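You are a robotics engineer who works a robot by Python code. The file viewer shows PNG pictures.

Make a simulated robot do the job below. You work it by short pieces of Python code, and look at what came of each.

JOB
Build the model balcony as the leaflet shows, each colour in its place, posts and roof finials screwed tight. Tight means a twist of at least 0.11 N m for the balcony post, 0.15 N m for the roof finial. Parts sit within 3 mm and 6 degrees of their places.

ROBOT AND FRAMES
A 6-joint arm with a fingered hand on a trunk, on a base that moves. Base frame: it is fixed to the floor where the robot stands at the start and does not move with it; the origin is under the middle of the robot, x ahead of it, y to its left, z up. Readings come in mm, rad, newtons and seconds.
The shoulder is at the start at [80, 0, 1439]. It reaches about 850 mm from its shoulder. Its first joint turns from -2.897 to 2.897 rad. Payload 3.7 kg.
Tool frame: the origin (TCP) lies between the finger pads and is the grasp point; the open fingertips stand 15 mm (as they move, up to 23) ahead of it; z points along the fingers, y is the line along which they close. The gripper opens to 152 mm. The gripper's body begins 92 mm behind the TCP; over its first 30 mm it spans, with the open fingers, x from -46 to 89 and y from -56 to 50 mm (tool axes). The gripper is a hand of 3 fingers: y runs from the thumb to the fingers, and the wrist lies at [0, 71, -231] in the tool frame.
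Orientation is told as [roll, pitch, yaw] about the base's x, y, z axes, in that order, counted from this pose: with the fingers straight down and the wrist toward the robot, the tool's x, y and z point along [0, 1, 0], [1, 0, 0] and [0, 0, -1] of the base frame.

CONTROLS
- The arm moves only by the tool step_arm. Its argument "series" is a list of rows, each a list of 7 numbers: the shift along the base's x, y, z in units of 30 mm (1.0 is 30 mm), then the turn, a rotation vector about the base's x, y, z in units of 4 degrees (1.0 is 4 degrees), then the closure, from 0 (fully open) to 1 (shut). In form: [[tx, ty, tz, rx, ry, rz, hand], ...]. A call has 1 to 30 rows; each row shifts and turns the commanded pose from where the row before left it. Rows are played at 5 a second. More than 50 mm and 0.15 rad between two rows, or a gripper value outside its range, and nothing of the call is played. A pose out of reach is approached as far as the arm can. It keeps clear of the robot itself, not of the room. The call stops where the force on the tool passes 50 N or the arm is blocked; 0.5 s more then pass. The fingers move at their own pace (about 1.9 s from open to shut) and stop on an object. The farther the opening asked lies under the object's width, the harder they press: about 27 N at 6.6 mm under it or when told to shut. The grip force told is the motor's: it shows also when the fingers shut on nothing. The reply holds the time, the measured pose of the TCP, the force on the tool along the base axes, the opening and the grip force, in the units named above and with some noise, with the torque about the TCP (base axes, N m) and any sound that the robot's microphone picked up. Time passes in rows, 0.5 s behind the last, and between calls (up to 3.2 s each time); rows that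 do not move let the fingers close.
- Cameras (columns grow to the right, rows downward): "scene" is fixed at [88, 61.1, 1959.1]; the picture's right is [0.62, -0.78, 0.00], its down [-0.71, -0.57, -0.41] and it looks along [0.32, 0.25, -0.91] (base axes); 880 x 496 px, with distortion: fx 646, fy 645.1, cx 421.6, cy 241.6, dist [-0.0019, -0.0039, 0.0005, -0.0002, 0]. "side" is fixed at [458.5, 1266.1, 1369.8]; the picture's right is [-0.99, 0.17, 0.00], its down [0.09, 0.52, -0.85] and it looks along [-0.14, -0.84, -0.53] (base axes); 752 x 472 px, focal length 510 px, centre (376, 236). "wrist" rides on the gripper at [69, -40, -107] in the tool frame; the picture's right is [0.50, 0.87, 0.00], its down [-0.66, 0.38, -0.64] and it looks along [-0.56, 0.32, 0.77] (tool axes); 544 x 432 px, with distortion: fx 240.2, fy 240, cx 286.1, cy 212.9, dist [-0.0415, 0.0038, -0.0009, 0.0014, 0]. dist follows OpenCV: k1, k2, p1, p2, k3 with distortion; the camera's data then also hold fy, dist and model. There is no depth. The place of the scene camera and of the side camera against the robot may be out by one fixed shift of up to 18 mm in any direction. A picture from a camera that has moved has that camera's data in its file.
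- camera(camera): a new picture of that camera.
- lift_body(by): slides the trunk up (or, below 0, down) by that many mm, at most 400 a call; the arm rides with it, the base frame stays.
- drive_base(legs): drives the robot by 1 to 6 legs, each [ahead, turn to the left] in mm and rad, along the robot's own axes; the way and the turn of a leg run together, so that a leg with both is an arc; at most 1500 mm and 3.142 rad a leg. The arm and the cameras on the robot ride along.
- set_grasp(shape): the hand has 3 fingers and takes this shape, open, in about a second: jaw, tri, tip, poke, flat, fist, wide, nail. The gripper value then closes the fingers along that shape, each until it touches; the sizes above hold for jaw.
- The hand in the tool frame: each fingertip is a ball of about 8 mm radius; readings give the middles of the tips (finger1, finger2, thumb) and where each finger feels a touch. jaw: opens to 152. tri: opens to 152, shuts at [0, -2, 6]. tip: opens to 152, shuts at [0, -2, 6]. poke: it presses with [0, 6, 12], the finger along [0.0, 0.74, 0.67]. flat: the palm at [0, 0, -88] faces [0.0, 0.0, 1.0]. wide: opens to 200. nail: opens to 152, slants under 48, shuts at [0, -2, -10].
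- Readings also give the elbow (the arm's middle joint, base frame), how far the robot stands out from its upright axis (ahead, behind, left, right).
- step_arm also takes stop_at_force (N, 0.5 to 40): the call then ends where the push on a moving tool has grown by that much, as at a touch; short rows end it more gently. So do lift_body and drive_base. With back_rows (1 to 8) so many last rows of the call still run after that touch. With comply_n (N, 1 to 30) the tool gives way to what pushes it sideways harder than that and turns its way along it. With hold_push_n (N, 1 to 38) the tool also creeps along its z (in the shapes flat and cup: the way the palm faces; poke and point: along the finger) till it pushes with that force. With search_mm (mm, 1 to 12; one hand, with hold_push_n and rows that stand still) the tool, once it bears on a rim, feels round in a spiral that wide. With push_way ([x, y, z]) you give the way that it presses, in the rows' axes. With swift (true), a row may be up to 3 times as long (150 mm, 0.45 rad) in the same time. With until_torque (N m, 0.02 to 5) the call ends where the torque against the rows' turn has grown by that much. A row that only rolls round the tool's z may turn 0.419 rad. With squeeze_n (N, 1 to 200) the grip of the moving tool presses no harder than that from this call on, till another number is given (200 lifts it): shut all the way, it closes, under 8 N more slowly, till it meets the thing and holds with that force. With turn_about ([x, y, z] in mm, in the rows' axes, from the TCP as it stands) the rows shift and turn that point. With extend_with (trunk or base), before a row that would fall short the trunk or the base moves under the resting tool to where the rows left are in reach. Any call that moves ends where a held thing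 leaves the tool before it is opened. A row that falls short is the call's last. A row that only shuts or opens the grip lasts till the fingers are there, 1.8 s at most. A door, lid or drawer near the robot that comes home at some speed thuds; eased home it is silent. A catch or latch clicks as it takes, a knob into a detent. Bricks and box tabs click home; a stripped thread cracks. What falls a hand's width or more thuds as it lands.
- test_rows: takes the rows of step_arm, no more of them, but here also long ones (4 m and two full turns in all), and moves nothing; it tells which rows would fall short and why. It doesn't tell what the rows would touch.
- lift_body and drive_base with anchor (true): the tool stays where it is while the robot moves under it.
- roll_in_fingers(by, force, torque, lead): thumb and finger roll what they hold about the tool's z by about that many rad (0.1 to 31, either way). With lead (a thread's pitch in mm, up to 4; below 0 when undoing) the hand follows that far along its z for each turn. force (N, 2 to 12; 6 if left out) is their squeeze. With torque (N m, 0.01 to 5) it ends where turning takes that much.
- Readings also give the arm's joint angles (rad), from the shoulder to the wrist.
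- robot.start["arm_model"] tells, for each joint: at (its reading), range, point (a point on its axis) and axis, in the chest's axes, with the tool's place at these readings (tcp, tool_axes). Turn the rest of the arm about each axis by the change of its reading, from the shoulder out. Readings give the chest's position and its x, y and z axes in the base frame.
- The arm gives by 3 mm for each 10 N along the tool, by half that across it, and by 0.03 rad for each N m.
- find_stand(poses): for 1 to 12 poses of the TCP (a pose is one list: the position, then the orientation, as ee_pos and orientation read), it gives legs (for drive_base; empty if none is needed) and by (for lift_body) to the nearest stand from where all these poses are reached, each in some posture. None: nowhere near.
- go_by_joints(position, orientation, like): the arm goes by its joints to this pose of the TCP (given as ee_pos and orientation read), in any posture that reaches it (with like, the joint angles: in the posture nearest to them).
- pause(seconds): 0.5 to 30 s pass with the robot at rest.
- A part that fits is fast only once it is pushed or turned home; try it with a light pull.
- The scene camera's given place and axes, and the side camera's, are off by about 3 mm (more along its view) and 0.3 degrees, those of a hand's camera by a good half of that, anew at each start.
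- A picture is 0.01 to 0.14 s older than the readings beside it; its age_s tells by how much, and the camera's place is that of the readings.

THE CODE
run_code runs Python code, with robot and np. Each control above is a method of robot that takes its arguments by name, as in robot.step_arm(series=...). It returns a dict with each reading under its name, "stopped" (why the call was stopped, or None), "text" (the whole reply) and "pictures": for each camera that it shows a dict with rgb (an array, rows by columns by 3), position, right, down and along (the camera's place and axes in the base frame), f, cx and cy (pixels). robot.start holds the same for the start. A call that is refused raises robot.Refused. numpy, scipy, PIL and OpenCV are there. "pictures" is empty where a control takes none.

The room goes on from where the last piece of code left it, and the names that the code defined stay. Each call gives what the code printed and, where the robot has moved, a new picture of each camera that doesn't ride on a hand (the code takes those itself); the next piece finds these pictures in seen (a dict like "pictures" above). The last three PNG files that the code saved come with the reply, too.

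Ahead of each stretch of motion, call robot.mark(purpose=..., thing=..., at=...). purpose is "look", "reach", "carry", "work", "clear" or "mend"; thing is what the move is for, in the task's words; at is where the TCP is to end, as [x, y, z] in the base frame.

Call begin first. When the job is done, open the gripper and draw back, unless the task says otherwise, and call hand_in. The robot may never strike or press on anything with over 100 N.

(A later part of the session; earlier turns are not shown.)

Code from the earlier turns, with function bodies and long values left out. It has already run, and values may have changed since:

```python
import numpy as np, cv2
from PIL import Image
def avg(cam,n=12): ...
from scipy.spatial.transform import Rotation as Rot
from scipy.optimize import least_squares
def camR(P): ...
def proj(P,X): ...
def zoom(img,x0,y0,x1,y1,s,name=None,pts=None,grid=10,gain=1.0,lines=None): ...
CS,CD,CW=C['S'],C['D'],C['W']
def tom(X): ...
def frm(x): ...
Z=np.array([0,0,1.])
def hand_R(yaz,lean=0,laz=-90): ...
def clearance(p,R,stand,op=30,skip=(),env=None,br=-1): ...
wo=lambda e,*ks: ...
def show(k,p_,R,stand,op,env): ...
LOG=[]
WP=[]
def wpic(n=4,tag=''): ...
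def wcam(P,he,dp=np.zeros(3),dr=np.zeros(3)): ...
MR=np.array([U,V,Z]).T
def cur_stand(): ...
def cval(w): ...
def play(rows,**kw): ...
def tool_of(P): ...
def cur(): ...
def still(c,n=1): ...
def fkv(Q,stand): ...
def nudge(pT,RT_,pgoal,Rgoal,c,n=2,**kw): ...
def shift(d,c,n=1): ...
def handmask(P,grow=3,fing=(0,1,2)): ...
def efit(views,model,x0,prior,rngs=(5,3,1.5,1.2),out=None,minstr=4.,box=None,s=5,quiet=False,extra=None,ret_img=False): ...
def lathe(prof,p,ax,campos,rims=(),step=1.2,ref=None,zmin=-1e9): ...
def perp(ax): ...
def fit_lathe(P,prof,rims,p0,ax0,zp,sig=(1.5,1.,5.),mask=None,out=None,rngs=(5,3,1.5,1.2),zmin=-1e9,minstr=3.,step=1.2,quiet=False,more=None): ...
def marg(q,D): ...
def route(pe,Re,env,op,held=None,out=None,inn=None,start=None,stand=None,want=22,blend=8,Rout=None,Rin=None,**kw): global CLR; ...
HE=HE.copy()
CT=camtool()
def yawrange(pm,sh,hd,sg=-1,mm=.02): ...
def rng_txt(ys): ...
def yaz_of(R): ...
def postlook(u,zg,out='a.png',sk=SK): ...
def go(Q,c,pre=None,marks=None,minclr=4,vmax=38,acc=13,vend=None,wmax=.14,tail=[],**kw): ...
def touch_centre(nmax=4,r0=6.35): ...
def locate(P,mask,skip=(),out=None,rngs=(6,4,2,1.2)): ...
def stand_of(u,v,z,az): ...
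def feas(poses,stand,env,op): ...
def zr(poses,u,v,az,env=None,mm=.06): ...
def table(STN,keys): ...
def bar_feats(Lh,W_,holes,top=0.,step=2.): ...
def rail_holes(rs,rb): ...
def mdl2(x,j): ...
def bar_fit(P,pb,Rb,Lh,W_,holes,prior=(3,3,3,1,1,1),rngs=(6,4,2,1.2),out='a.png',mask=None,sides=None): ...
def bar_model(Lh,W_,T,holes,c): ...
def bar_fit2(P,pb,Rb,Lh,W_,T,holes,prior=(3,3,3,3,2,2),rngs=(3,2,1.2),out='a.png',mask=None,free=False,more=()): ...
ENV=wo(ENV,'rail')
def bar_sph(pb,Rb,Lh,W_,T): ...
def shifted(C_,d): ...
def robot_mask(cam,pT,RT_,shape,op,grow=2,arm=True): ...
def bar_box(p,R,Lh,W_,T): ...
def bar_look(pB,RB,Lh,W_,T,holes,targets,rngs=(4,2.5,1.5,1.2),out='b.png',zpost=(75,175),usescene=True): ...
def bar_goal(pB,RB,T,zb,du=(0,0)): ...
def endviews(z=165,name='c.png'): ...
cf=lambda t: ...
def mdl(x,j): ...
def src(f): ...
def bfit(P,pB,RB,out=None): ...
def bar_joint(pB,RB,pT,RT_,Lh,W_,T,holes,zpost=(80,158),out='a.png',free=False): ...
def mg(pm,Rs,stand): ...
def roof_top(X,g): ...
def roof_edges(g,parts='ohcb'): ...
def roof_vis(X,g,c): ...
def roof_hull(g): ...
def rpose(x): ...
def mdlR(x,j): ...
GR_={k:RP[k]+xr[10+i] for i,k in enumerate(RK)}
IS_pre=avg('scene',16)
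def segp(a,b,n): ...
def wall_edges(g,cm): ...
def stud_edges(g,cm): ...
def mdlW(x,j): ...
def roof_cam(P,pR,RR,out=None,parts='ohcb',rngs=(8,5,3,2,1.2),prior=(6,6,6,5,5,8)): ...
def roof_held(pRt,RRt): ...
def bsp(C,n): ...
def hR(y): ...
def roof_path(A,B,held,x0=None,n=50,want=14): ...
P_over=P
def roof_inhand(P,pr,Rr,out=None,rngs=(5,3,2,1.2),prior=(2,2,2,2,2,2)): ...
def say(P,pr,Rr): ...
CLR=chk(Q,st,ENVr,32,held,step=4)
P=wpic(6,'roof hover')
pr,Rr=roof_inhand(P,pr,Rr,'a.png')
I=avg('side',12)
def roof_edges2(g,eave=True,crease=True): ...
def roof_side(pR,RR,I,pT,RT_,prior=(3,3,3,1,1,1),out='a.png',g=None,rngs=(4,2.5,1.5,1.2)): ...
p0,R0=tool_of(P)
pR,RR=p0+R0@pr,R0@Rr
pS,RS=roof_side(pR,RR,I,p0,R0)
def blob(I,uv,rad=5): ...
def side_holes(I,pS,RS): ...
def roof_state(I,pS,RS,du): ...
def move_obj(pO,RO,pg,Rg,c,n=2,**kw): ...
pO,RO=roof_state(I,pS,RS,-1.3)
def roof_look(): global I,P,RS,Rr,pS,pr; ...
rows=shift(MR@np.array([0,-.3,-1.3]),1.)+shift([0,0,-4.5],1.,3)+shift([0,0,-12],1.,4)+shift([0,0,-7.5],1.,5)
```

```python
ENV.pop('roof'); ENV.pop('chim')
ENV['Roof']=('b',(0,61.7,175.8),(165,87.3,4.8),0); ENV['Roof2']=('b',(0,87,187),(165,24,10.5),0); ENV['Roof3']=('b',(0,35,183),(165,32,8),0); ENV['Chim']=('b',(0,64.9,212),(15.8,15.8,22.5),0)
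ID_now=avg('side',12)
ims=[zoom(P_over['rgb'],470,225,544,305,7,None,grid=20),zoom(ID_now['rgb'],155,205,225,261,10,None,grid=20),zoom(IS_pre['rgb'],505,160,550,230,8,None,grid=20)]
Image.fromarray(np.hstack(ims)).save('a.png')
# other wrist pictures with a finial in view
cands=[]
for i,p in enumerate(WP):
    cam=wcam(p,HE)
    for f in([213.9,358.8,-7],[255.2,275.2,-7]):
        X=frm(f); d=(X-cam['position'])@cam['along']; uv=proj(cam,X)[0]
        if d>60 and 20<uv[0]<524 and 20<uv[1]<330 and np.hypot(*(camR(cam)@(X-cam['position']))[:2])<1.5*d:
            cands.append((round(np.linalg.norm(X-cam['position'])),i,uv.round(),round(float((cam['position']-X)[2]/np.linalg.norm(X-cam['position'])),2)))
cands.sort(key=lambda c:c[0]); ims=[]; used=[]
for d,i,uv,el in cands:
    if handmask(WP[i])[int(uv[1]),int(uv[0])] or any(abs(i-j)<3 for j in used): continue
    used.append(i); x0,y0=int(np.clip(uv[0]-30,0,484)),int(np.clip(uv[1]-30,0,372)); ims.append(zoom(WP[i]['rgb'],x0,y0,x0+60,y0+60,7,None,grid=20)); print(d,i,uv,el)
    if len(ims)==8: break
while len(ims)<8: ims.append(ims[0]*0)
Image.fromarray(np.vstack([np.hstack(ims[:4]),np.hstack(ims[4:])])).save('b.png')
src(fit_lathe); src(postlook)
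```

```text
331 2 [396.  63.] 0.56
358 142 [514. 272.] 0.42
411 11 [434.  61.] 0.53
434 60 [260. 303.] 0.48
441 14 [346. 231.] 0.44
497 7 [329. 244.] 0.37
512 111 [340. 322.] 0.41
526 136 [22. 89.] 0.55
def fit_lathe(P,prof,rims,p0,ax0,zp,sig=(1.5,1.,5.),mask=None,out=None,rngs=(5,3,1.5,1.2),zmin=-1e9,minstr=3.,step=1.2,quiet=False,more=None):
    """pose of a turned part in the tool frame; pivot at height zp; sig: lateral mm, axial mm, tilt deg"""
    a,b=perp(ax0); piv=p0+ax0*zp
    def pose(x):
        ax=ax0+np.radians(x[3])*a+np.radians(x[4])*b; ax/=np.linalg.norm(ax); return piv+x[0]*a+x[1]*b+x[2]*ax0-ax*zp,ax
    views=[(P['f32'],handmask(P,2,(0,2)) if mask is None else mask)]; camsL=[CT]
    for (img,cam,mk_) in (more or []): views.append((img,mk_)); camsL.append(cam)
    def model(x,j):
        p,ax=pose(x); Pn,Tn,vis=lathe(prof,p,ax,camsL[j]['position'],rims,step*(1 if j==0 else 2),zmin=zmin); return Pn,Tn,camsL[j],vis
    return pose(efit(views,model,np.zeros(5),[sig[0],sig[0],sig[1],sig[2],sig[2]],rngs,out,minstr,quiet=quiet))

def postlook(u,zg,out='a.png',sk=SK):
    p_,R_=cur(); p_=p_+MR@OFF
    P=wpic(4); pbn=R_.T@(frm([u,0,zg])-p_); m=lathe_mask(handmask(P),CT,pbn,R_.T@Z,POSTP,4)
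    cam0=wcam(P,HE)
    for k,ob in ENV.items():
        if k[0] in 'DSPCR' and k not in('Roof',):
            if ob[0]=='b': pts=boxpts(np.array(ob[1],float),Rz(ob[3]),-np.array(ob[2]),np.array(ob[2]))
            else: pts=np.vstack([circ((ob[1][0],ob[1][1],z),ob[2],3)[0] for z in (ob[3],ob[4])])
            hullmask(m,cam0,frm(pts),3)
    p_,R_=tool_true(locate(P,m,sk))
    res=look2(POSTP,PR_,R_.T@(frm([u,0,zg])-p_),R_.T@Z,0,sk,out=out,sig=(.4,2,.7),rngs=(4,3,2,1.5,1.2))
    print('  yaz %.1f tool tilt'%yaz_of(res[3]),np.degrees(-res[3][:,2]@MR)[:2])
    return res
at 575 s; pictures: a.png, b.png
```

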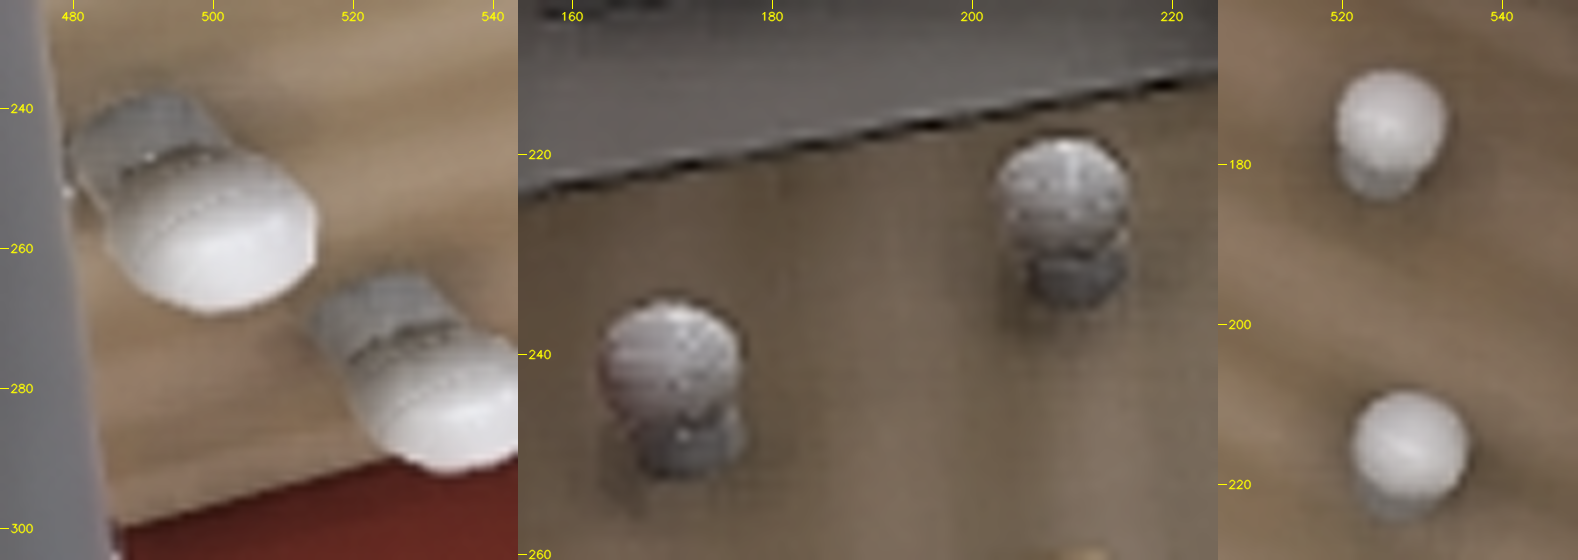

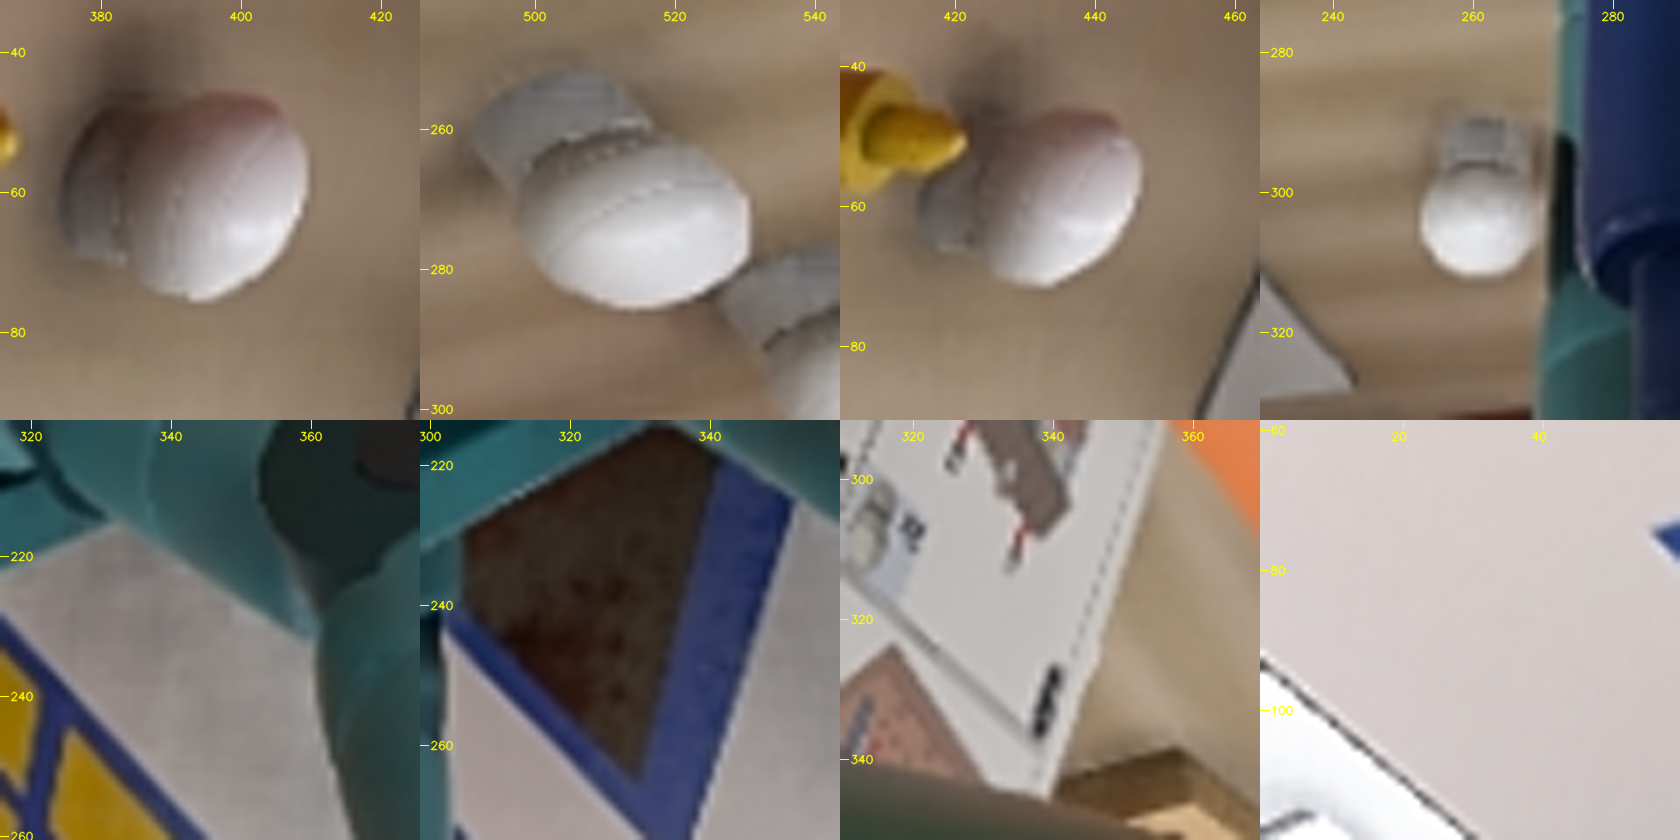

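```python
def finprof(rb,hb,zc,rs,az):
    a=np.radians([-48,-30,-12,8,28,48,68,86]); return [(0,rb),(hb,rb)]+[(zc+az*np.sin(t),rs*np.cos(t)) for t in a]
F0P=finprof(11.5,11.,23.5,14.5,14.5)
FP=np.array([[213.9,358.8],[255.2,275.2]])
vw=[(ID_now['f32'],None,CD,0),(ID_now['f32'],None,CD,1),(IS_pre['f32'],None,CS,0),(IS_pre['f32'],None,CS,1)]
def nearest_f(i,uv): return int(np.argmin([np.linalg.norm(proj(wcam(WP[i],HE),frm([*f,-7]))[0]-uv) for f in FP]))
for i,uv in((2,(396,63)),(142,(514,272)),(60,(260,303))): vw.append((WP[i]['f32'],handmask(WP[i],2),wcam(WP[i],HE),nearest_f(i,uv)))
vw.append((P_over['f32'],handmask(P_over,2),wcam(P_over,HE),1))
def mdlF(x,j):
    img,m,cam,k=vw[j]; prof=finprof(11.5+x[4],11.+x[5]*0,23.5+x[6],14.5+x[7],14.5+x[8])
    if j>=4: cam=shifted(cam,x[10+2*(j-4):12+2*(j-4)])
    Pn,Tn,vis=lathe(prof,frm([*(FP[k]+x[2*k:2*k+2]),-27.8+x[9]]),Z,cam['position'],(0,),1.5,ref=F0P); return Pn,Tn,cam,vis
xf=efit([(v[0],v[1]) for v in vw],mdlF,np.zeros(18),[2]*4+[2,1,3,2,2,.8]+[2]*8,(4,3,2,1.5,1.2),'a.png',2.,s=5)
im=Image.open('a.png'); print(im.size); im.resize((1780,int(im.size[1]*1780/im.size[0]))).save('a.png')
print(FP+xf[:4].reshape(2,2),'rb',11.5+xf[4],'zc',23.5+xf[6],'rs',14.5+xf[7],'az',14.5+xf[8],'z0',-27.8+xf[9])
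```

```text
efit n 370 med 0.16 inl 0.91 x [-0.36  0.73 -0.05  0.62 -0.51  0.   -1.4  -0.39 -3.08 -0.02 -0.22 -0.72 -0.14  1.19  0.55  0.88  0.46  0.28] sd [0.12 0.09 0.15 0.11 0.05 1.   0.15 0.06 0.18 0.15 0.13 0.12 0.22 0.14 0.11 0.11 0.22 0.19]
(4185, 666)
[[213.54 359.53]
 [255.15 275.82]] rb 10.993879638341104 zc 22.10408880164419 rs 14.114416419820794 az 11.418538898227352 z0 -27.816364314728194
at 575 s; pictures: a.png
```

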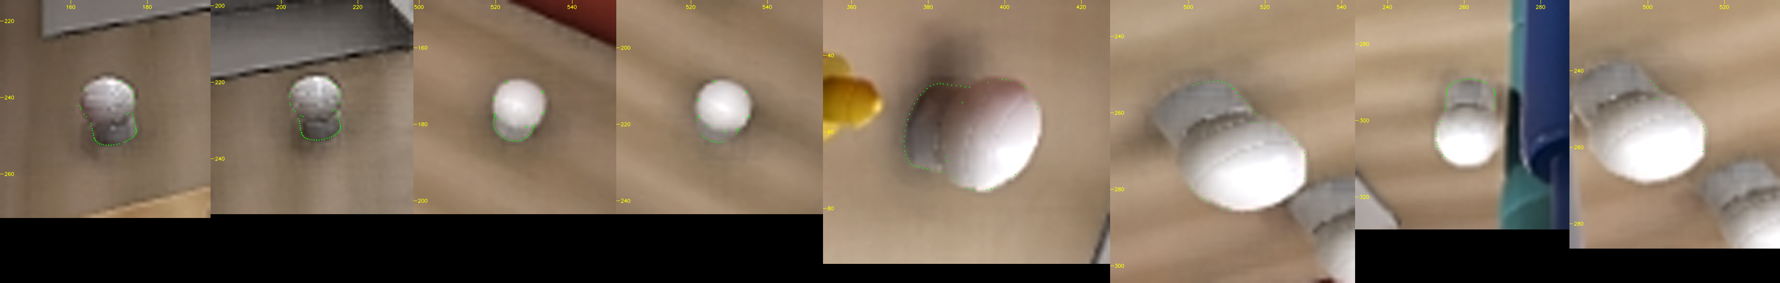

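```python
FP=FP+xf[:4].reshape(2,2); FINP=finprof(11.,11.,22.1,14.1,11.4); st=cur_stand()
for k in (0,1): ENV['fin%d'%k]=('c',tuple(FP[k]),14.2,-28,6)
print({k:ENV[k] for k in('leaf0','leaf3','leaf7','rack','roomwall')})
for k in (1,0):
  for dz in (0,-30,-60):
    s_=(st[0]+Z*dz,st[1]); pm=np.r_[FP[k],-.7]; print('fin',k,dz,rng_txt(yawrange(pm,*s_,mm=.04)))
    if k==1 and dz<0: continue
    for y in range(-190,-90,15):
        q,D,o=clearance(frm(pm),hand_R(y),s_,44,env=wo(ENV,'fin%d'%k,'table')); m_=marg(q[None],np.array([D]))[0]
        if m_>.02 and q[5]<0: print('     ',y,round(m_,2),[(float(a),b,c) for a,b,c in o[:2]])
for u in(-119.2,119.2):
    print(u,[(dv,rng_txt(yawrange([u,132.8,207],st[0]+dv*np.array([np.cos(st[1]),np.sin(st[1]),0]),st[1],mm=.04))) for dv in (0,-50,-100,-150,-200)])
    for y in(-130,-100,-70,-45): show(str(y),np.array([u,132.8,207.]),hand_R(y),st,40,wo(ENV,'wsL','wsR'))
```

```text
{'leaf0': ('b', (570, 324, -9), (235, 120, 17), -0.015), 'leaf3': ('b', (570, 399, 93), (235, 120, 17), -0.015), 'leaf7': ('b', (570, 499, 229), (235, 120, 17), -0.015), 'rack': ('b', (-27.2, 331, -18), (140, 60, 8), np.float64(0.07452555906015787)), 'roomwall': ('b', (200, 532, 300), (1500, 100, 900), -0.01)}
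fin 1 0 [(158, 260, 102)]
      -190 0.07 [(11.3, 'leaf2', 'fing'), (11.7, 'leaf1', 'fing')]
      -175 0.15 [(10.9, 'leaf2', 'fing'), (11.3, 'leaf1', 'fing')]
      -160 0.22 [(14.2, 'leaf2', 'fing'), (14.6, 'leaf1', 'fing')]
      -145 0.29 [(21.1, 'leaf2', 'fing'), (21.5, 'leaf1', 'fing')]
      -130 0.35 [(3.6, 'leaf3', 'cam'), (21.3, 'leaf2', 'cam')]
      -115 0.39 [(-12.7, 'leaf3', 'cam'), (4.8, 'leaf4', 'cam')]
      -100 0.09 [(-17.5, 'leaf4', 'cam'), (-12.7, 'leaf3', 'cam')]
fin 1 -30 [(120, 260, 140)]
fin 1 -60 [(118, 258, 140)]
fin 0 0 [(-124, -94, 30)]
      -115 0.04 [(9.5, 'roomwall', 'fing'), (14.1, 'leaf4', 'cam')]
      -100 0.07 [(5.3, 'roomwall', 'fing'), (19.4, 'leaf4', 'cam')]
fin 0 -30 [(-154, -94, 60)]
      -145 0.07 [(21.3, 'leaf4', 'cam'), (22.1, 'leaf3', 'cam')]
      -130 0.14 [(14.7, 'leaf4', 'cam'), (15.7, 'leaf3', 'cam')]
      -115 0.19 [(9.5, 'roomwall', 'fing'), (14.1, 'leaf4', 'cam')]
      -100 0.22 [(5.3, 'roomwall', 'fing'), (19.4, 'leaf4', 'cam')]
fin 0 -60 [(-176, -94, 82)]
      -175 0.03 [(14.9, 'roomwall', 'fing'), (50.0, 'fin1', 'fing')]
      -160 0.12 [(24.7, 'roomwall', 'fing'), (33.5, 'leaf4', 'cam')]
      -145 0.21 [(21.3, 'leaf4', 'cam'), (22.1, 'leaf3', 'cam')]
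      -130 0.28 [(14.7, 'leaf4', 'cam'), (15.7, 'leaf3', 'cam')]
      -115 0.34 [(9.5, 'roomwall', 'fing'), (14.1, 'leaf4', 'cam')]
      -100 0.23 [(5.3, 'roomwall', 'fing'), (19.4, 'leaf4', 'cam')]
-119.2 [(0, [(-122, -42, 80)]), (-50, [(-132, -48, 84)]), (-100, [(-148, -52, 96)]), (-150, [(-154, -56, 98)]), (-200, [(-124, -58, 66)])]
        -130 [-1.09  0.41  1.49 -0.75 -2.02 -1.56] 493 [(-6.2, 'Roof2', 'fing'), (10.7, 'Roof', 'fing'), (20.7, 'wall', 'fing')]
        -100 [-1.1   0.3   1.66 -0.69 -1.74 -1.99] 461 [(-4.5, 'Roof2', 'fing'), (10.7, 'Roof', 'fing'), (20.7, 'wall', 'fing')]
         -70 [-1.05  0.21  1.8  -0.47 -1.49 -2.44] 434 [(-6.2, 'Roof2', 'fing'), (10.7, 'Roof', 'fing'), (20.7, 'wall', 'fing')]
         -45 [-0.97  0.17  1.86 -0.18 -1.35 -2.89] 422 [(-6.2, 'Roof2', 'fing'), (10.7, 'Roof', 'fing'), (20.7, 'wall', 'fing')]
119.2 [(0, [(-134, -72, 62)]), (-50, [(-142, -76, 66)]), (-100, [(-150, -80, 70)]), (-150, [(-158, -82, 76)]), (-200, [(-168, -84, 84)])]
        -130 [-0.68 -0.16  2.24 -0.74 -1.89 -1.99] 334 [(-6.2, 'Roof2', 'fing'), (10.7, 'Roof', 'fing'), (20.7, 'wall', 'fing')]
        -100 [-0.61 -0.26  2.33 -0.51 -1.57 -2.4 ] 312 [(-4.5, 'Roof2', 'fing'), (10.7, 'Roof', 'fing'), (20.7, 'wall', 'fing')]
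         -70 [-0.43 -0.32  2.37 -0.11 -1.36 -2.99] 301 [(-6.2, 'Roof2', 'fing'), (10.7, 'Roof', 'fing'), (20.7, 'wall', 'fing')]
         -45 [-0.26 -0.31  2.36  0.28 -1.41  2.75] 303 [(-6.2, 'Roof2', 'fing'), (10.7, 'Roof', 'fing'), (20.7, 'wall', 'fing')]
at 575 s; pictures: none, as the robot has not moved
```

```python
for l in LOG:
    if 'roll' in l['text']: print(l['time_s'],[x for x in l['text'].split('\n') if 'roll' in x])
p0,R0=cur(); OFF=MR@np.array([-.3,0,1.])
pF=frm(np.r_[FP[1],0.3]); RF=hand_R(-145); pH=pF+Z*34-OFF
Q=route(pH,RF,ENV,lambda t:52,out=Z*42,inn=-Z*40,want=22,start=(p0-Z*1,R0),vias=[[[30,85,280],[130,160,262],[220,240,200],[252,272,110]]]) if False else None
Q=route(pH,RF,ENV,52,out=Z*42,inn=-Z*40,want=22,start=(p0-Z*1,R0),vias=[[[30,85,280],[130,160,262],[220,240,200],[252,272,110]]])
pp,RR_,_,_=fkv(Q,st)
for i in range(0,len(Q),len(Q)//12): print(tom(pp[i]).round(),round(yaz_of(RR_[i])))
print(CLR[:5])
```

```text
174.5 ['fingers rolled: 5.236']
   cost 129
  clear: [(2.8, 'Chim', 'fing', 0.01), (4.5, 'Roof2', 'fing', 0.0), (10.5, 'Roof3', 'fing', 0.0), (19.1, 'leaf4', 'fing', 0.93), (19.2, 'fin1', 'fing', 1.0), (19.3, 'leaf3', 'fing', 0.96)]
  q min [-1.07 -0.18  1.27 -0.68 -1.77 -2.69] max [-0.01  0.11  2.47 -0.39 -1.1  -1.85] margin 0.09
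  length 496 top 275
[ -1.  66. 218.] -60
[  0.  67. 259.] -61
[ 24.  90. 275.] -70
[ 56. 116. 269.] -78
[ 89. 139. 257.] -85
[121. 161. 240.] -93
[147. 183. 216.] -102
[170. 207. 190.] -110
[193. 230. 164.] -119
[219. 251. 138.] -127
[243. 268. 108.] -136
[255. 276.  72.] -144
[(2.8, 'Chim', 'fing', 0.01), (4.5, 'Roof2', 'fing', 0.0), (10.5, 'Roof3', 'fing', 0.0), (19.1, 'leaf4', 'fing', 0.93), (19.2, 'fin1', 'fing', 1.0)]
at 575 s; pictures: none, as the robot has not moved
```

```python
cf=lambda t:cval(56) if t<.3 else cval(56-12*min(1,(t-.3)/.4))
Q=route(pH,RF,ENV,56,out=Z*42,inn=-Z*40,want=22,start=(p0-Z*1,R0),vias=[[[30,85,280],[130,160,262],[220,240,200],[252,272,110]]])
r=go(Q,cf,pre=(('clear','roof',p0+Z*42),shift([0,0,-1],1.)+still(cval(56),2)),marks=('reach','roof finial',pF),minclr=3)
P=wpic(6,'over fin1'); zoom(P['rgb'],0,0,544,432,2,'b.png',grid=50)
p0,R0=tool_of(P); pf,af=fit_lathe(P,FINP,(0,),R0.T@(frm(np.r_[FP[1],-27.8])-p0-OFF),R0.T@Z,20,sig=(2.5,.7,.3),out='a.png',rngs=(8,5,3,1.5,1.2))
print('finial',tom(p0+R0@pf),'hand',tom(p0))
I=avg('side',12); pS,RS=roof_side(frm([0,132.8,171.1]),MR,I,p0,R0,prior=(.5,2,2,1,1,1),out='c.png')
```

```text
cost 128
  clear: [(4.5, 'Roof2', 'fing', 0.0), (4.7, 'Chim', 'fing', 0.01), (10.4, 'Roof3', 'fing', 0.0), (18.6, 'leaf4', 'fing', 0.94), (18.8, 'leaf3', 'fing', 0.95), (19.3, 'leaf2', 'fing', 1.0)]
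  q min [-1.07 -0.18  1.27 -0.68 -1.77 -2.68] max [-0.01  0.11  2.46 -0.39 -1.1  -1.85] margin 0.10
  length 495 top 274
16 rows: every row is in reach
t 576.9 m [ -0.13  67.63 218.13] F [-0.2, 0.6, -0.3] T [0.03, 0.02, -0.01] w 55.9 g 0.1 stop None
    ['mean force: [0.15, 0.25, 0.37]', "joints allow a turn about the tool's z of: [0.873, -0.349]"]
t 580.5 m [253.73 277.06  33.83] F [0.6, -0.4, -0.1] T [-0.02, 0.03, 0.0] w 43.4 g 0.0 stop None
    ["joints allow a turn about the tool's z of: [5.236, -0.698]"]
  efit n 28 med 0.27 inl 0.68 x [ 1.33  1.54 -0.93 -0.22 -0.05] sd [0.14 0.21 0.51 0.26 0.27]
finial [255.72 277.9  -29.73] hand [254.33 277.9   34.  ]
  efit n 220 med 0.06 inl 0.96 x [0.01 0.45 1.64 0.14 0.14 0.21] sd [0.48 0.11 0.27 0.1  0.04 0.03]
    side: holes [array([-119.19,  132.8 ,  173.03]), array([119.21, 133.69, 172.46])] rot [0.14 0.14 0.21]
at 581 s; pictures: scene, side, b.png, a.png, c.png
```

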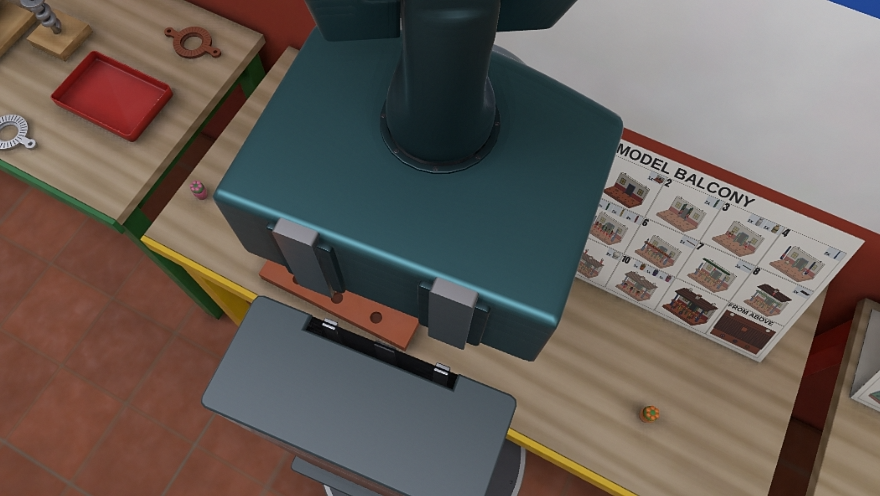

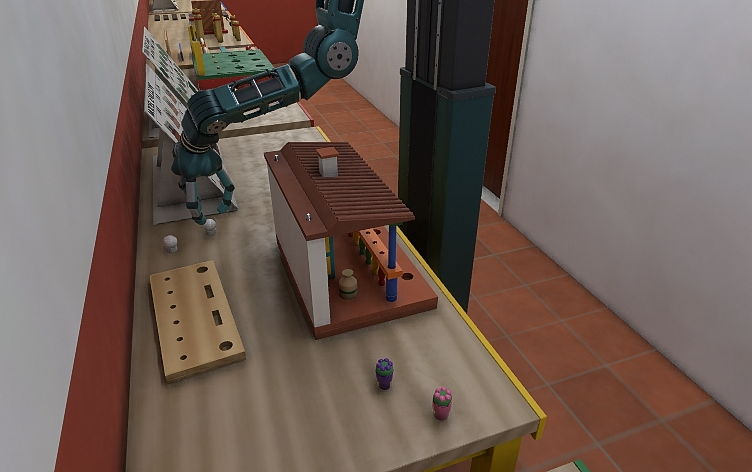

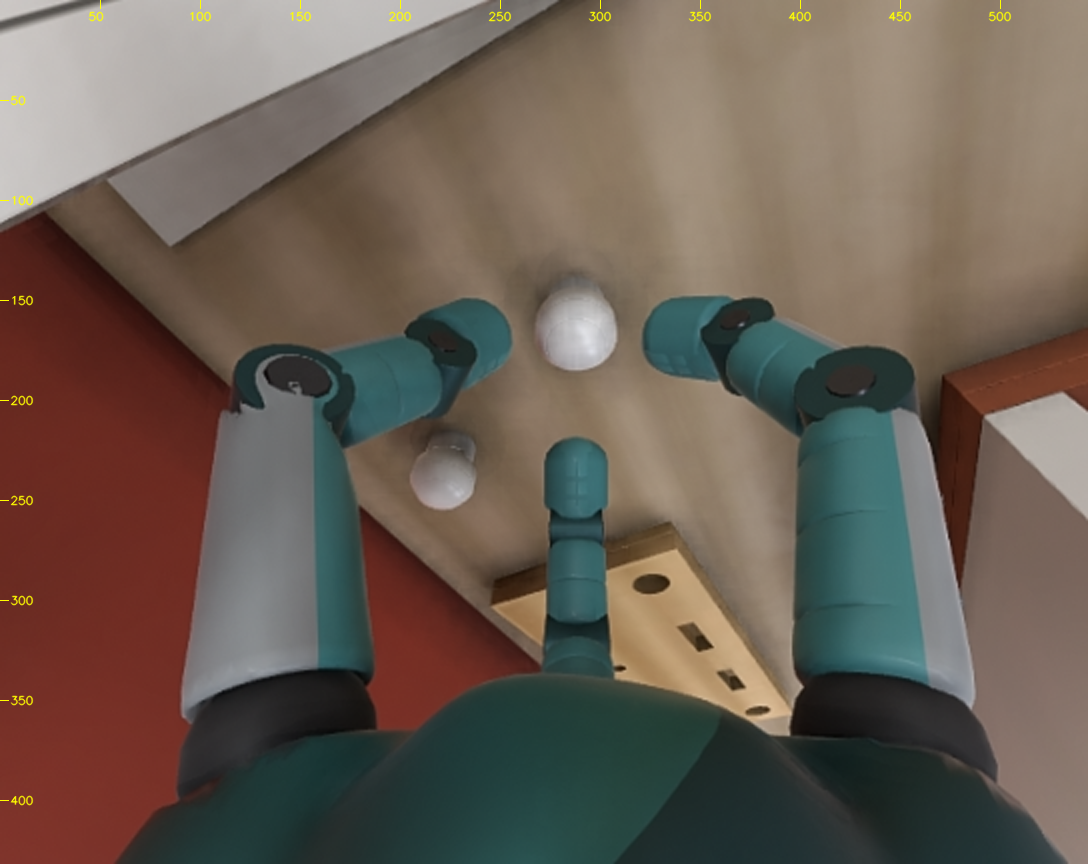

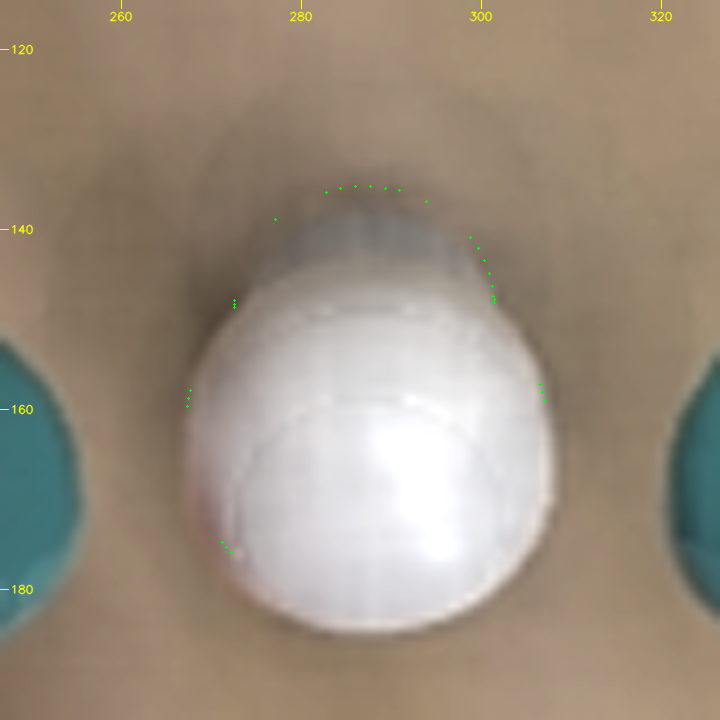

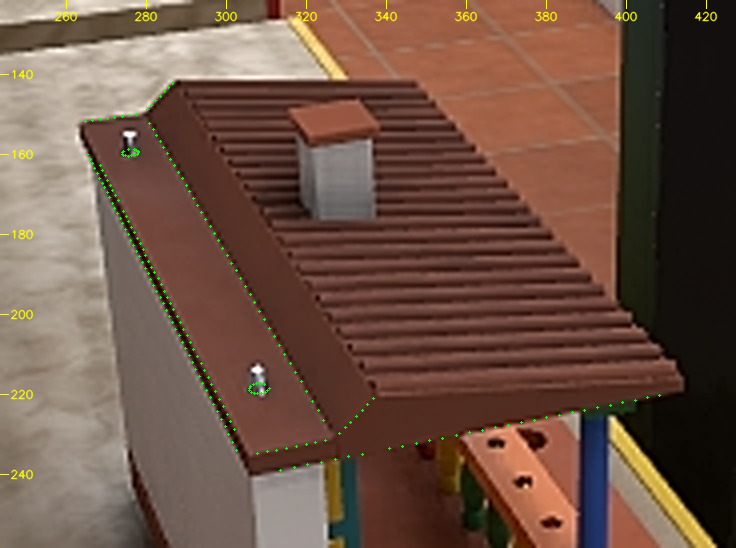

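```python
def ell_sil(c,ax,a,cz,campos,n=48):
    e1,e2=perp(ax); M=np.c_[e1*a,e2*a,ax*cz]; q=np.linalg.solve(M,campos-c); d=np.linalg.norm(q); u=q/d
    f1=np.array([0,0,1.])-u*u[2]; f1/=np.linalg.norm(f1); f2=np.cross(u,f1); th=2*np.pi*(np.arange(n)+.5)/n; rr=np.sqrt(1-1/d**2)
    S=u/d+rr*(np.cos(th)[:,None]*f1+np.sin(th)[:,None]*f2); T_=(-np.sin(th)[:,None]*f1+np.cos(th)[:,None]*f2)@M.T
    return c+S@M.T,T_/np.linalg.norm(T_,axis=1,keepdims=True),S[:,2]
FA,FC,FZ=14.1,11.4,22.1
def fin_model(p,ax,campos,a=None,cz=None,foot=True):
    X,T_,h=ell_sil(p+ax*FZ,ax,a or FA,cz or FC,campos); v=h>-.45
    if not foot: return X,T_,v
    X2,T2,v2=lathe(FINP,p,ax,campos,(0,),1.2); k=((X2-p)@ax)<10
    return np.vstack([X,X2[k]]),np.vstack([T_,T2[k]]),np.r_[v,v2()[k]]
def fit_fin(P,p0,ax0,sig=(2.5,.7,.3),out='a.png',mask=None,rngs=(6,4,2,1.2),free=False,more=()):
    a,b=perp(ax0); piv=p0+ax0*FZ
    def pose(x):
        ax=ax0+np.radians(x[3])*a+np.radians(x[4])*b; ax/=np.linalg.norm(ax); return piv+x[0]*a+x[1]*b+x[2]*ax0-ax*FZ,ax
    views=[(P['f32'],handmask(P,2,(0,2)) if mask is None else mask)]+[(m_[0],m_[2]) for m_ in more]; cams=[CT]+[m_[1] for m_ in more]
    nn=[len(fin_model(p0,ax0,c_['position'])[0]) for c_ in cams]
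    def model(x,j):
        p,ax=pose(x); X,T_,v=fin_model(p,ax,cams[j]['position'],FA+(x[5] if free else 0),FC+(x[6] if free else 0)); return X,T_,cams[j],lambda:v
    return pose(efit(views,model,np.zeros(7 if free else 5),[sig[0],sig[0],sig[1],sig[2],sig[2]]+([.5,1] if free else []),rngs,out,2.5))
pf,af=fit_fin(P,R0.T@(frm(np.r_[FP[1],-27.8])-p0-OFF),R0.T@Z,free=True); print('finial',tom(p0+R0@pf),'hand',tom(p0))
pf0,af0=fit_fin(P,R0.T@(frm(np.r_[FP[0],-27.8])-p0-OFF),R0.T@Z,free=True,out='b.png'); print('far finial',tom(p0+R0@pf0))
```

```text
efit n 67 med 0.27 inl 0.72 x [ 1.    1.78 -0.1  -0.32 -0.09  0.06  2.66] sd [0.17 0.27 0.58 0.24 0.26 0.09 0.38]
finial [255.34 277.95 -28.9 ] hand [254.33 277.9   34.  ]
  efit n 75 med 0.19 inl 0.80 x [ 0.93  3.69  0.4   0.11 -0.1   0.05  0.23] sd [0.11 0.52 0.52 0.22 0.29 0.09 0.31]
far finial [212.44 363.11 -28.4 ]
at 581 s; pictures: a.png, b.png
```

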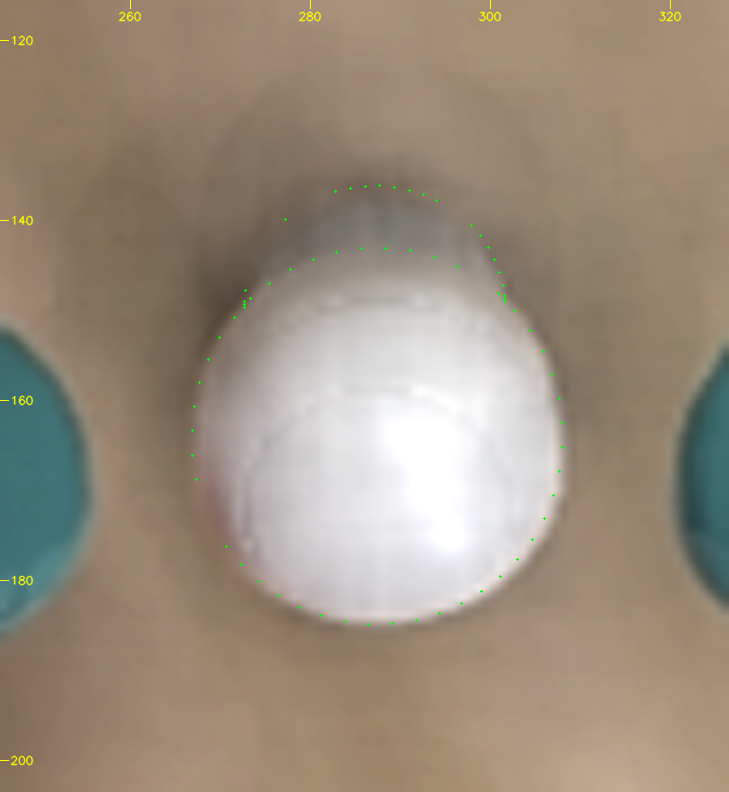

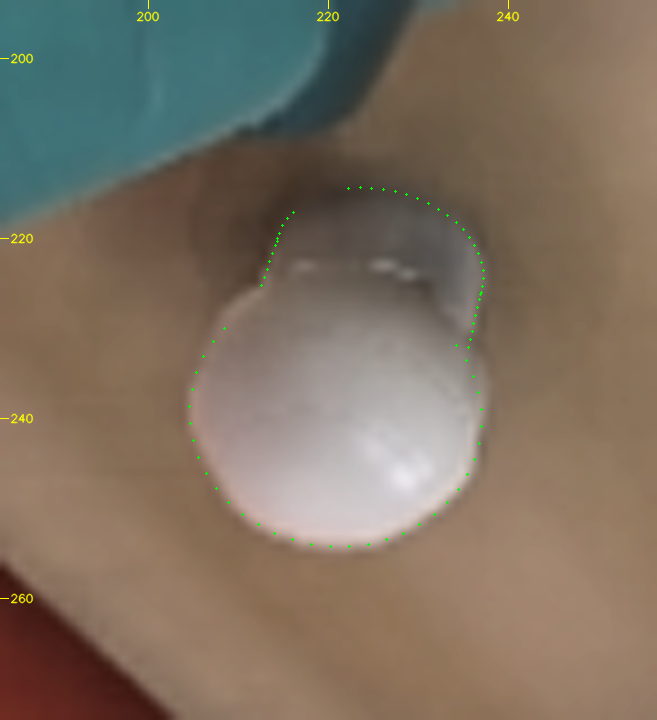

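```python
def ringfit(pts,p,ax,z0,r0):
    e1,e2=perp(ax); th=np.linspace(0,2*np.pi,720)
    def res(x):
        uv=proj(CT,p+ax*x[0]+x[1]*(np.cos(th)[:,None]*e1+np.sin(th)[:,None]*e2)); return np.array([np.linalg.norm(uv-q_,axis=1).min() for q_ in pts])
    s_=least_squares(res,[z0,r0],diff_step=1e-2); return s_.x,s_.fun
c_=zoom(P['rgb'],260,128,316,192,16,None,grid=5); g_=cv2.cvtColor(c_,cv2.COLOR_RGB2GRAY).astype(np.float32); hp=np.clip(128+(g_-cv2.GaussianBlur(g_,(0,0),18))*9,0,255).astype(np.uint8)
Image.fromarray(np.hstack([c_,np.dstack([hp]*3)])).save('a.png')
```

```text
at 581 s; pictures: a.png
```

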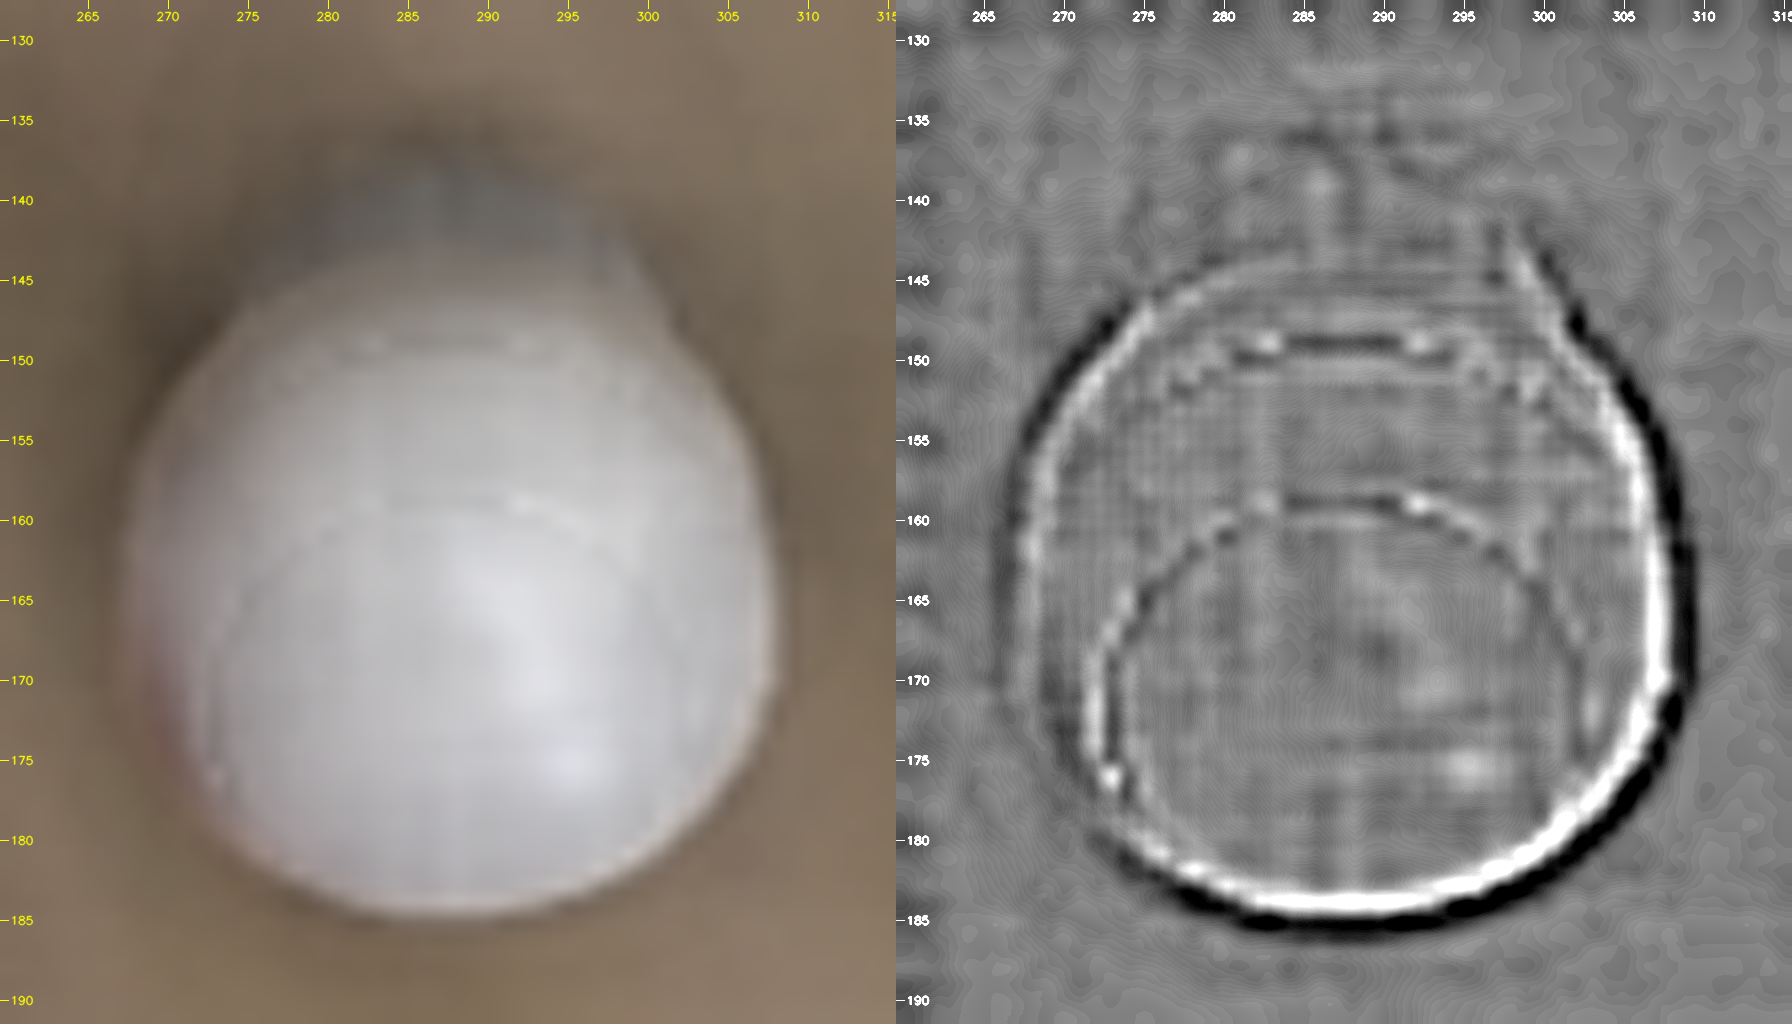

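```python
def finp2(x): return [(0,11+x[0]),(10,11+x[0]),(11,9.),(17.5+x[1],14.1+x[2]),(24+x[3],14.1+x[4]),(30.5+x[5],10+x[6]),(33.8+x[7],.3)]
REF2=finp2(np.zeros(8)); cw=wcam(P,HE); hm=handmask(P,2)
vw2=vw+[(P['f32'],hm,cw,1),(P['f32'],hm,cw,0)]
def mdlF2(x,j):
    img,m,cam,k=vw2[j]
    if j>=4: cam=shifted(cam,x[13+2*(j-4):15+2*(j-4)])
    Pn,Tn,vis=lathe(finp2(x[5:13]),frm([*(FP[k]+x[2*k:2*k+2]),-27.8+x[4]]),Z,cam['position'],(0,3,4,5),1.5 if j<8 else 1.,ref=REF2)
    def vis2():
        v=vis(); uv=proj(cam,Pn); hull=cv2.convexHull(np.float32(uv[tom(Pn)[:,2]>-14])); hull2=cv2.convexHull(np.float32(uv))
        return v&np.array([(cv2.pointPolygonTest(hull,(float(a),float(b)),True)<.25) for a,b in uv])
    return Pn,Tn,cam,vis2
x0=np.zeros(25); x0[21:25]=np.r_[proj(CT,pf+af*22)[0]-proj(cw,frm([*FP[1],-5.8]))[0],proj(CT,pf0+af0*22)[0]-proj(cw,frm([*FP[0],-5.8]))[0]]
xf2=efit([(v[0],v[1]) for v in vw2],mdlF2,x0,[1]*4+[.4]+[1,3,1,3,1,3,2,2]+[2]*12,(3,2,1.5,1.2),'a.png',2.,s=5)
im=Image.open('a.png'); w,h=im.size; im.crop((w*5//10,0,w,h)).resize((1780,int(h*1780/(w-w*5//10)))).save('a.png')
FINP=finp2(xf2[5:13]); print(np.round(FINP,1))
cam=shifted(cw,xf2[21:23]); e=MR.T@(cam['position']-frm([*FP[1],0])); e[2]=0; e/=np.linalg.norm(e)
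for z_,r_ in FINP[3:6]: print(z_,proj(cam,frm(np.r_[FP[1]+xf2[2:4],-27.8+xf2[4]+z_]+e*r_)))
```

```text
efit n 1054 med 0.16 inl 0.84 x [-0.03 -0.03 -0.   -0.11  0.36 -0.04  0.14 -0.14 -0.17 -0.26 -0.6   0.03  0.32 -0.2  -0.86 -0.1   1.19  0.51  0.75  0.42  0.29 -2.8   2.05 -2.55  1.6 ] sd [0.08 0.07 0.09 0.09 0.12 0.04 0.12 0.04 0.13 0.04 0.13 0.08 0.29 0.09 0.09 0.13 0.09 0.07 0.07 0.13 0.1  0.13 0.14 0.09 0.11]
[[ 0.  11. ]
 [10.  11. ]
 [11.   9. ]
 [17.6 14. ]
 [23.8 13.8]
 [29.9 10. ]
 [34.1  0.3]]
17.63744140128203 [[286.98 144.22]]
23.82825651603596 [[287.09 148.42]]
29.900244584709778 [[287.35 158.2 ]]
at 581 s; pictures: a.png
```

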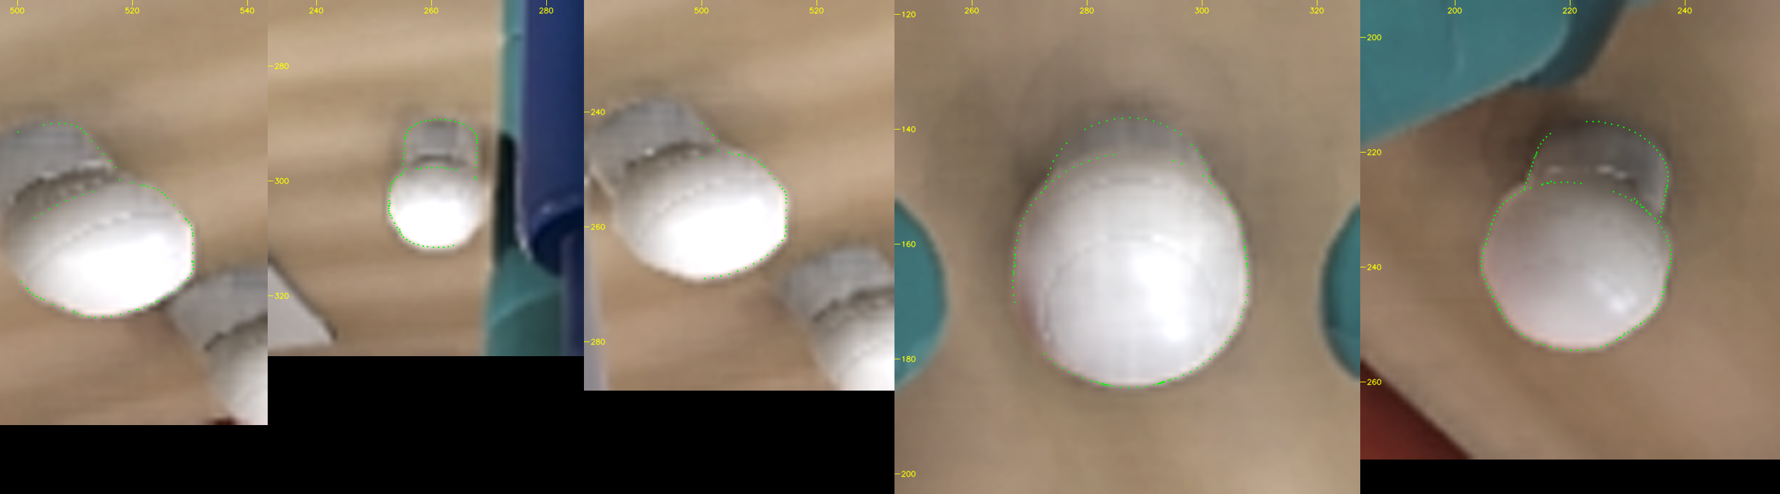

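```python
FINP=[(0,11.),(10,11.),(11,9.),(17.5,14.),(24.3,13.9),(30.2,10.),(34.1,.3)]
def fin_model(p,ax,campos,*a,**k):
    Pn,Tn,vis=lathe(FINP,p,ax,campos,(0,3,4,5),1.); v=vis(); d=Pn-campos; u=(p+ax*20-campos); u/=np.linalg.norm(u); e1,e2=perp(u); uv=np.c_[d@e1,d@e2]/(d@u)[:,None]*240
    hull=cv2.convexHull(np.float32(uv[(Pn-p)@ax>14])); return Pn,Tn,v&np.array([cv2.pointPolygonTest(hull,(float(a),float(b)),True)<.25 for a,b in uv])
def fit_fin(P,p0,ax0,sig=(2.5,.7,.3),out='a.png',mask=None,rngs=(6,4,2,1.2),more=()):
    a,b=perp(ax0); piv=p0+ax0*21
    def pose(x):
        ax=ax0+np.radians(x[3])*a+np.radians(x[4])*b; ax/=np.linalg.norm(ax); return piv+x[0]*a+x[1]*b+x[2]*ax0-ax*21,ax
    views=[(P['f32'],handmask(P,2,(0,2)) if mask is None else mask)]+[(m_[0],m_[2]) for m_ in more]; cams=[CT]+[m_[1] for m_ in more]
    def model(x,j):
        p,ax=pose(x); Pn,Tn,vis=lathe(FINP,p,ax,cams[j]['position'],(0,3,4,5),1.); return Pn,Tn,cams[j],lambda:fin_model(p,ax,cams[j]['position'])[2]
    return pose(efit(views,model,np.zeros(5),[sig[0],sig[0],sig[1],sig[2],sig[2]],rngs,out,2.5))
def sink(d,c,fr=((.6,.15),(.4,.35),(0,.35),(0,.15)),rv=np.zeros(3)):
    return [[float(x) for x in list((d*[1,1,0]*a+Z*d[2]*b)/30)+list(rv*a)+[c]] for a,b in fr]
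pf,af=fit_fin(P,pf,af,out=None); print(tom(p0+R0@pf))
d=R0@pf+Z*26.8; print(MR.T@d)
r=play(sink(d,cval(44))+still(1.,3),squeeze_n=10); print(r['fingertips'])
P=wpic(4); p0,R0=tool_of(P); cen=touch_centre if False else None
pf,af=fit_fin(P,np.array([0,0,26.8]),R0.T@Z,sig=(1.5,1,1),out='a.png'); print('in tool',pf,af)
```

```text
efit n 127 med 0.17 inl 0.86 x [-0.35  0.5   1.11  1.03 -0.96] sd [0.07 0.11 0.22 0.21 0.2 ]
[254.26 278.23 -27.79]
[ -0.07   0.33 -34.99]
t 583.4 m [255.2  276.25   0.03] F [0.3, -0.1, -0.2] T [0.0, 0.02, 0.02] w 24.2 g 10.2 stop None
    ['mean force: [0.41, 0.06, -0.24]', 'touch: [[11.9, 6.4, 6.6], [-11.9, 6.9, 6.2], [1.2, -14.6, 5.5]]', "joints allow a turn about the tool's z of: [1.222, -0.698]"]
[[17.3, 9.4, 6.3], [-16.6, 9.9, 5.9], [0.7, -18.5, 6.2]]
  efit n 85 med 0.11 inl 0.99 x [ 0.14 -0.86  0.99  0.02 -1.01] sd [0.08 0.13 0.18 0.31 0.26]
in tool [ 0.49 -0.14 25.8 ] [ 0.02 -0.   -1.  ]
at 583 s; pictures: scene, side, a.png
```

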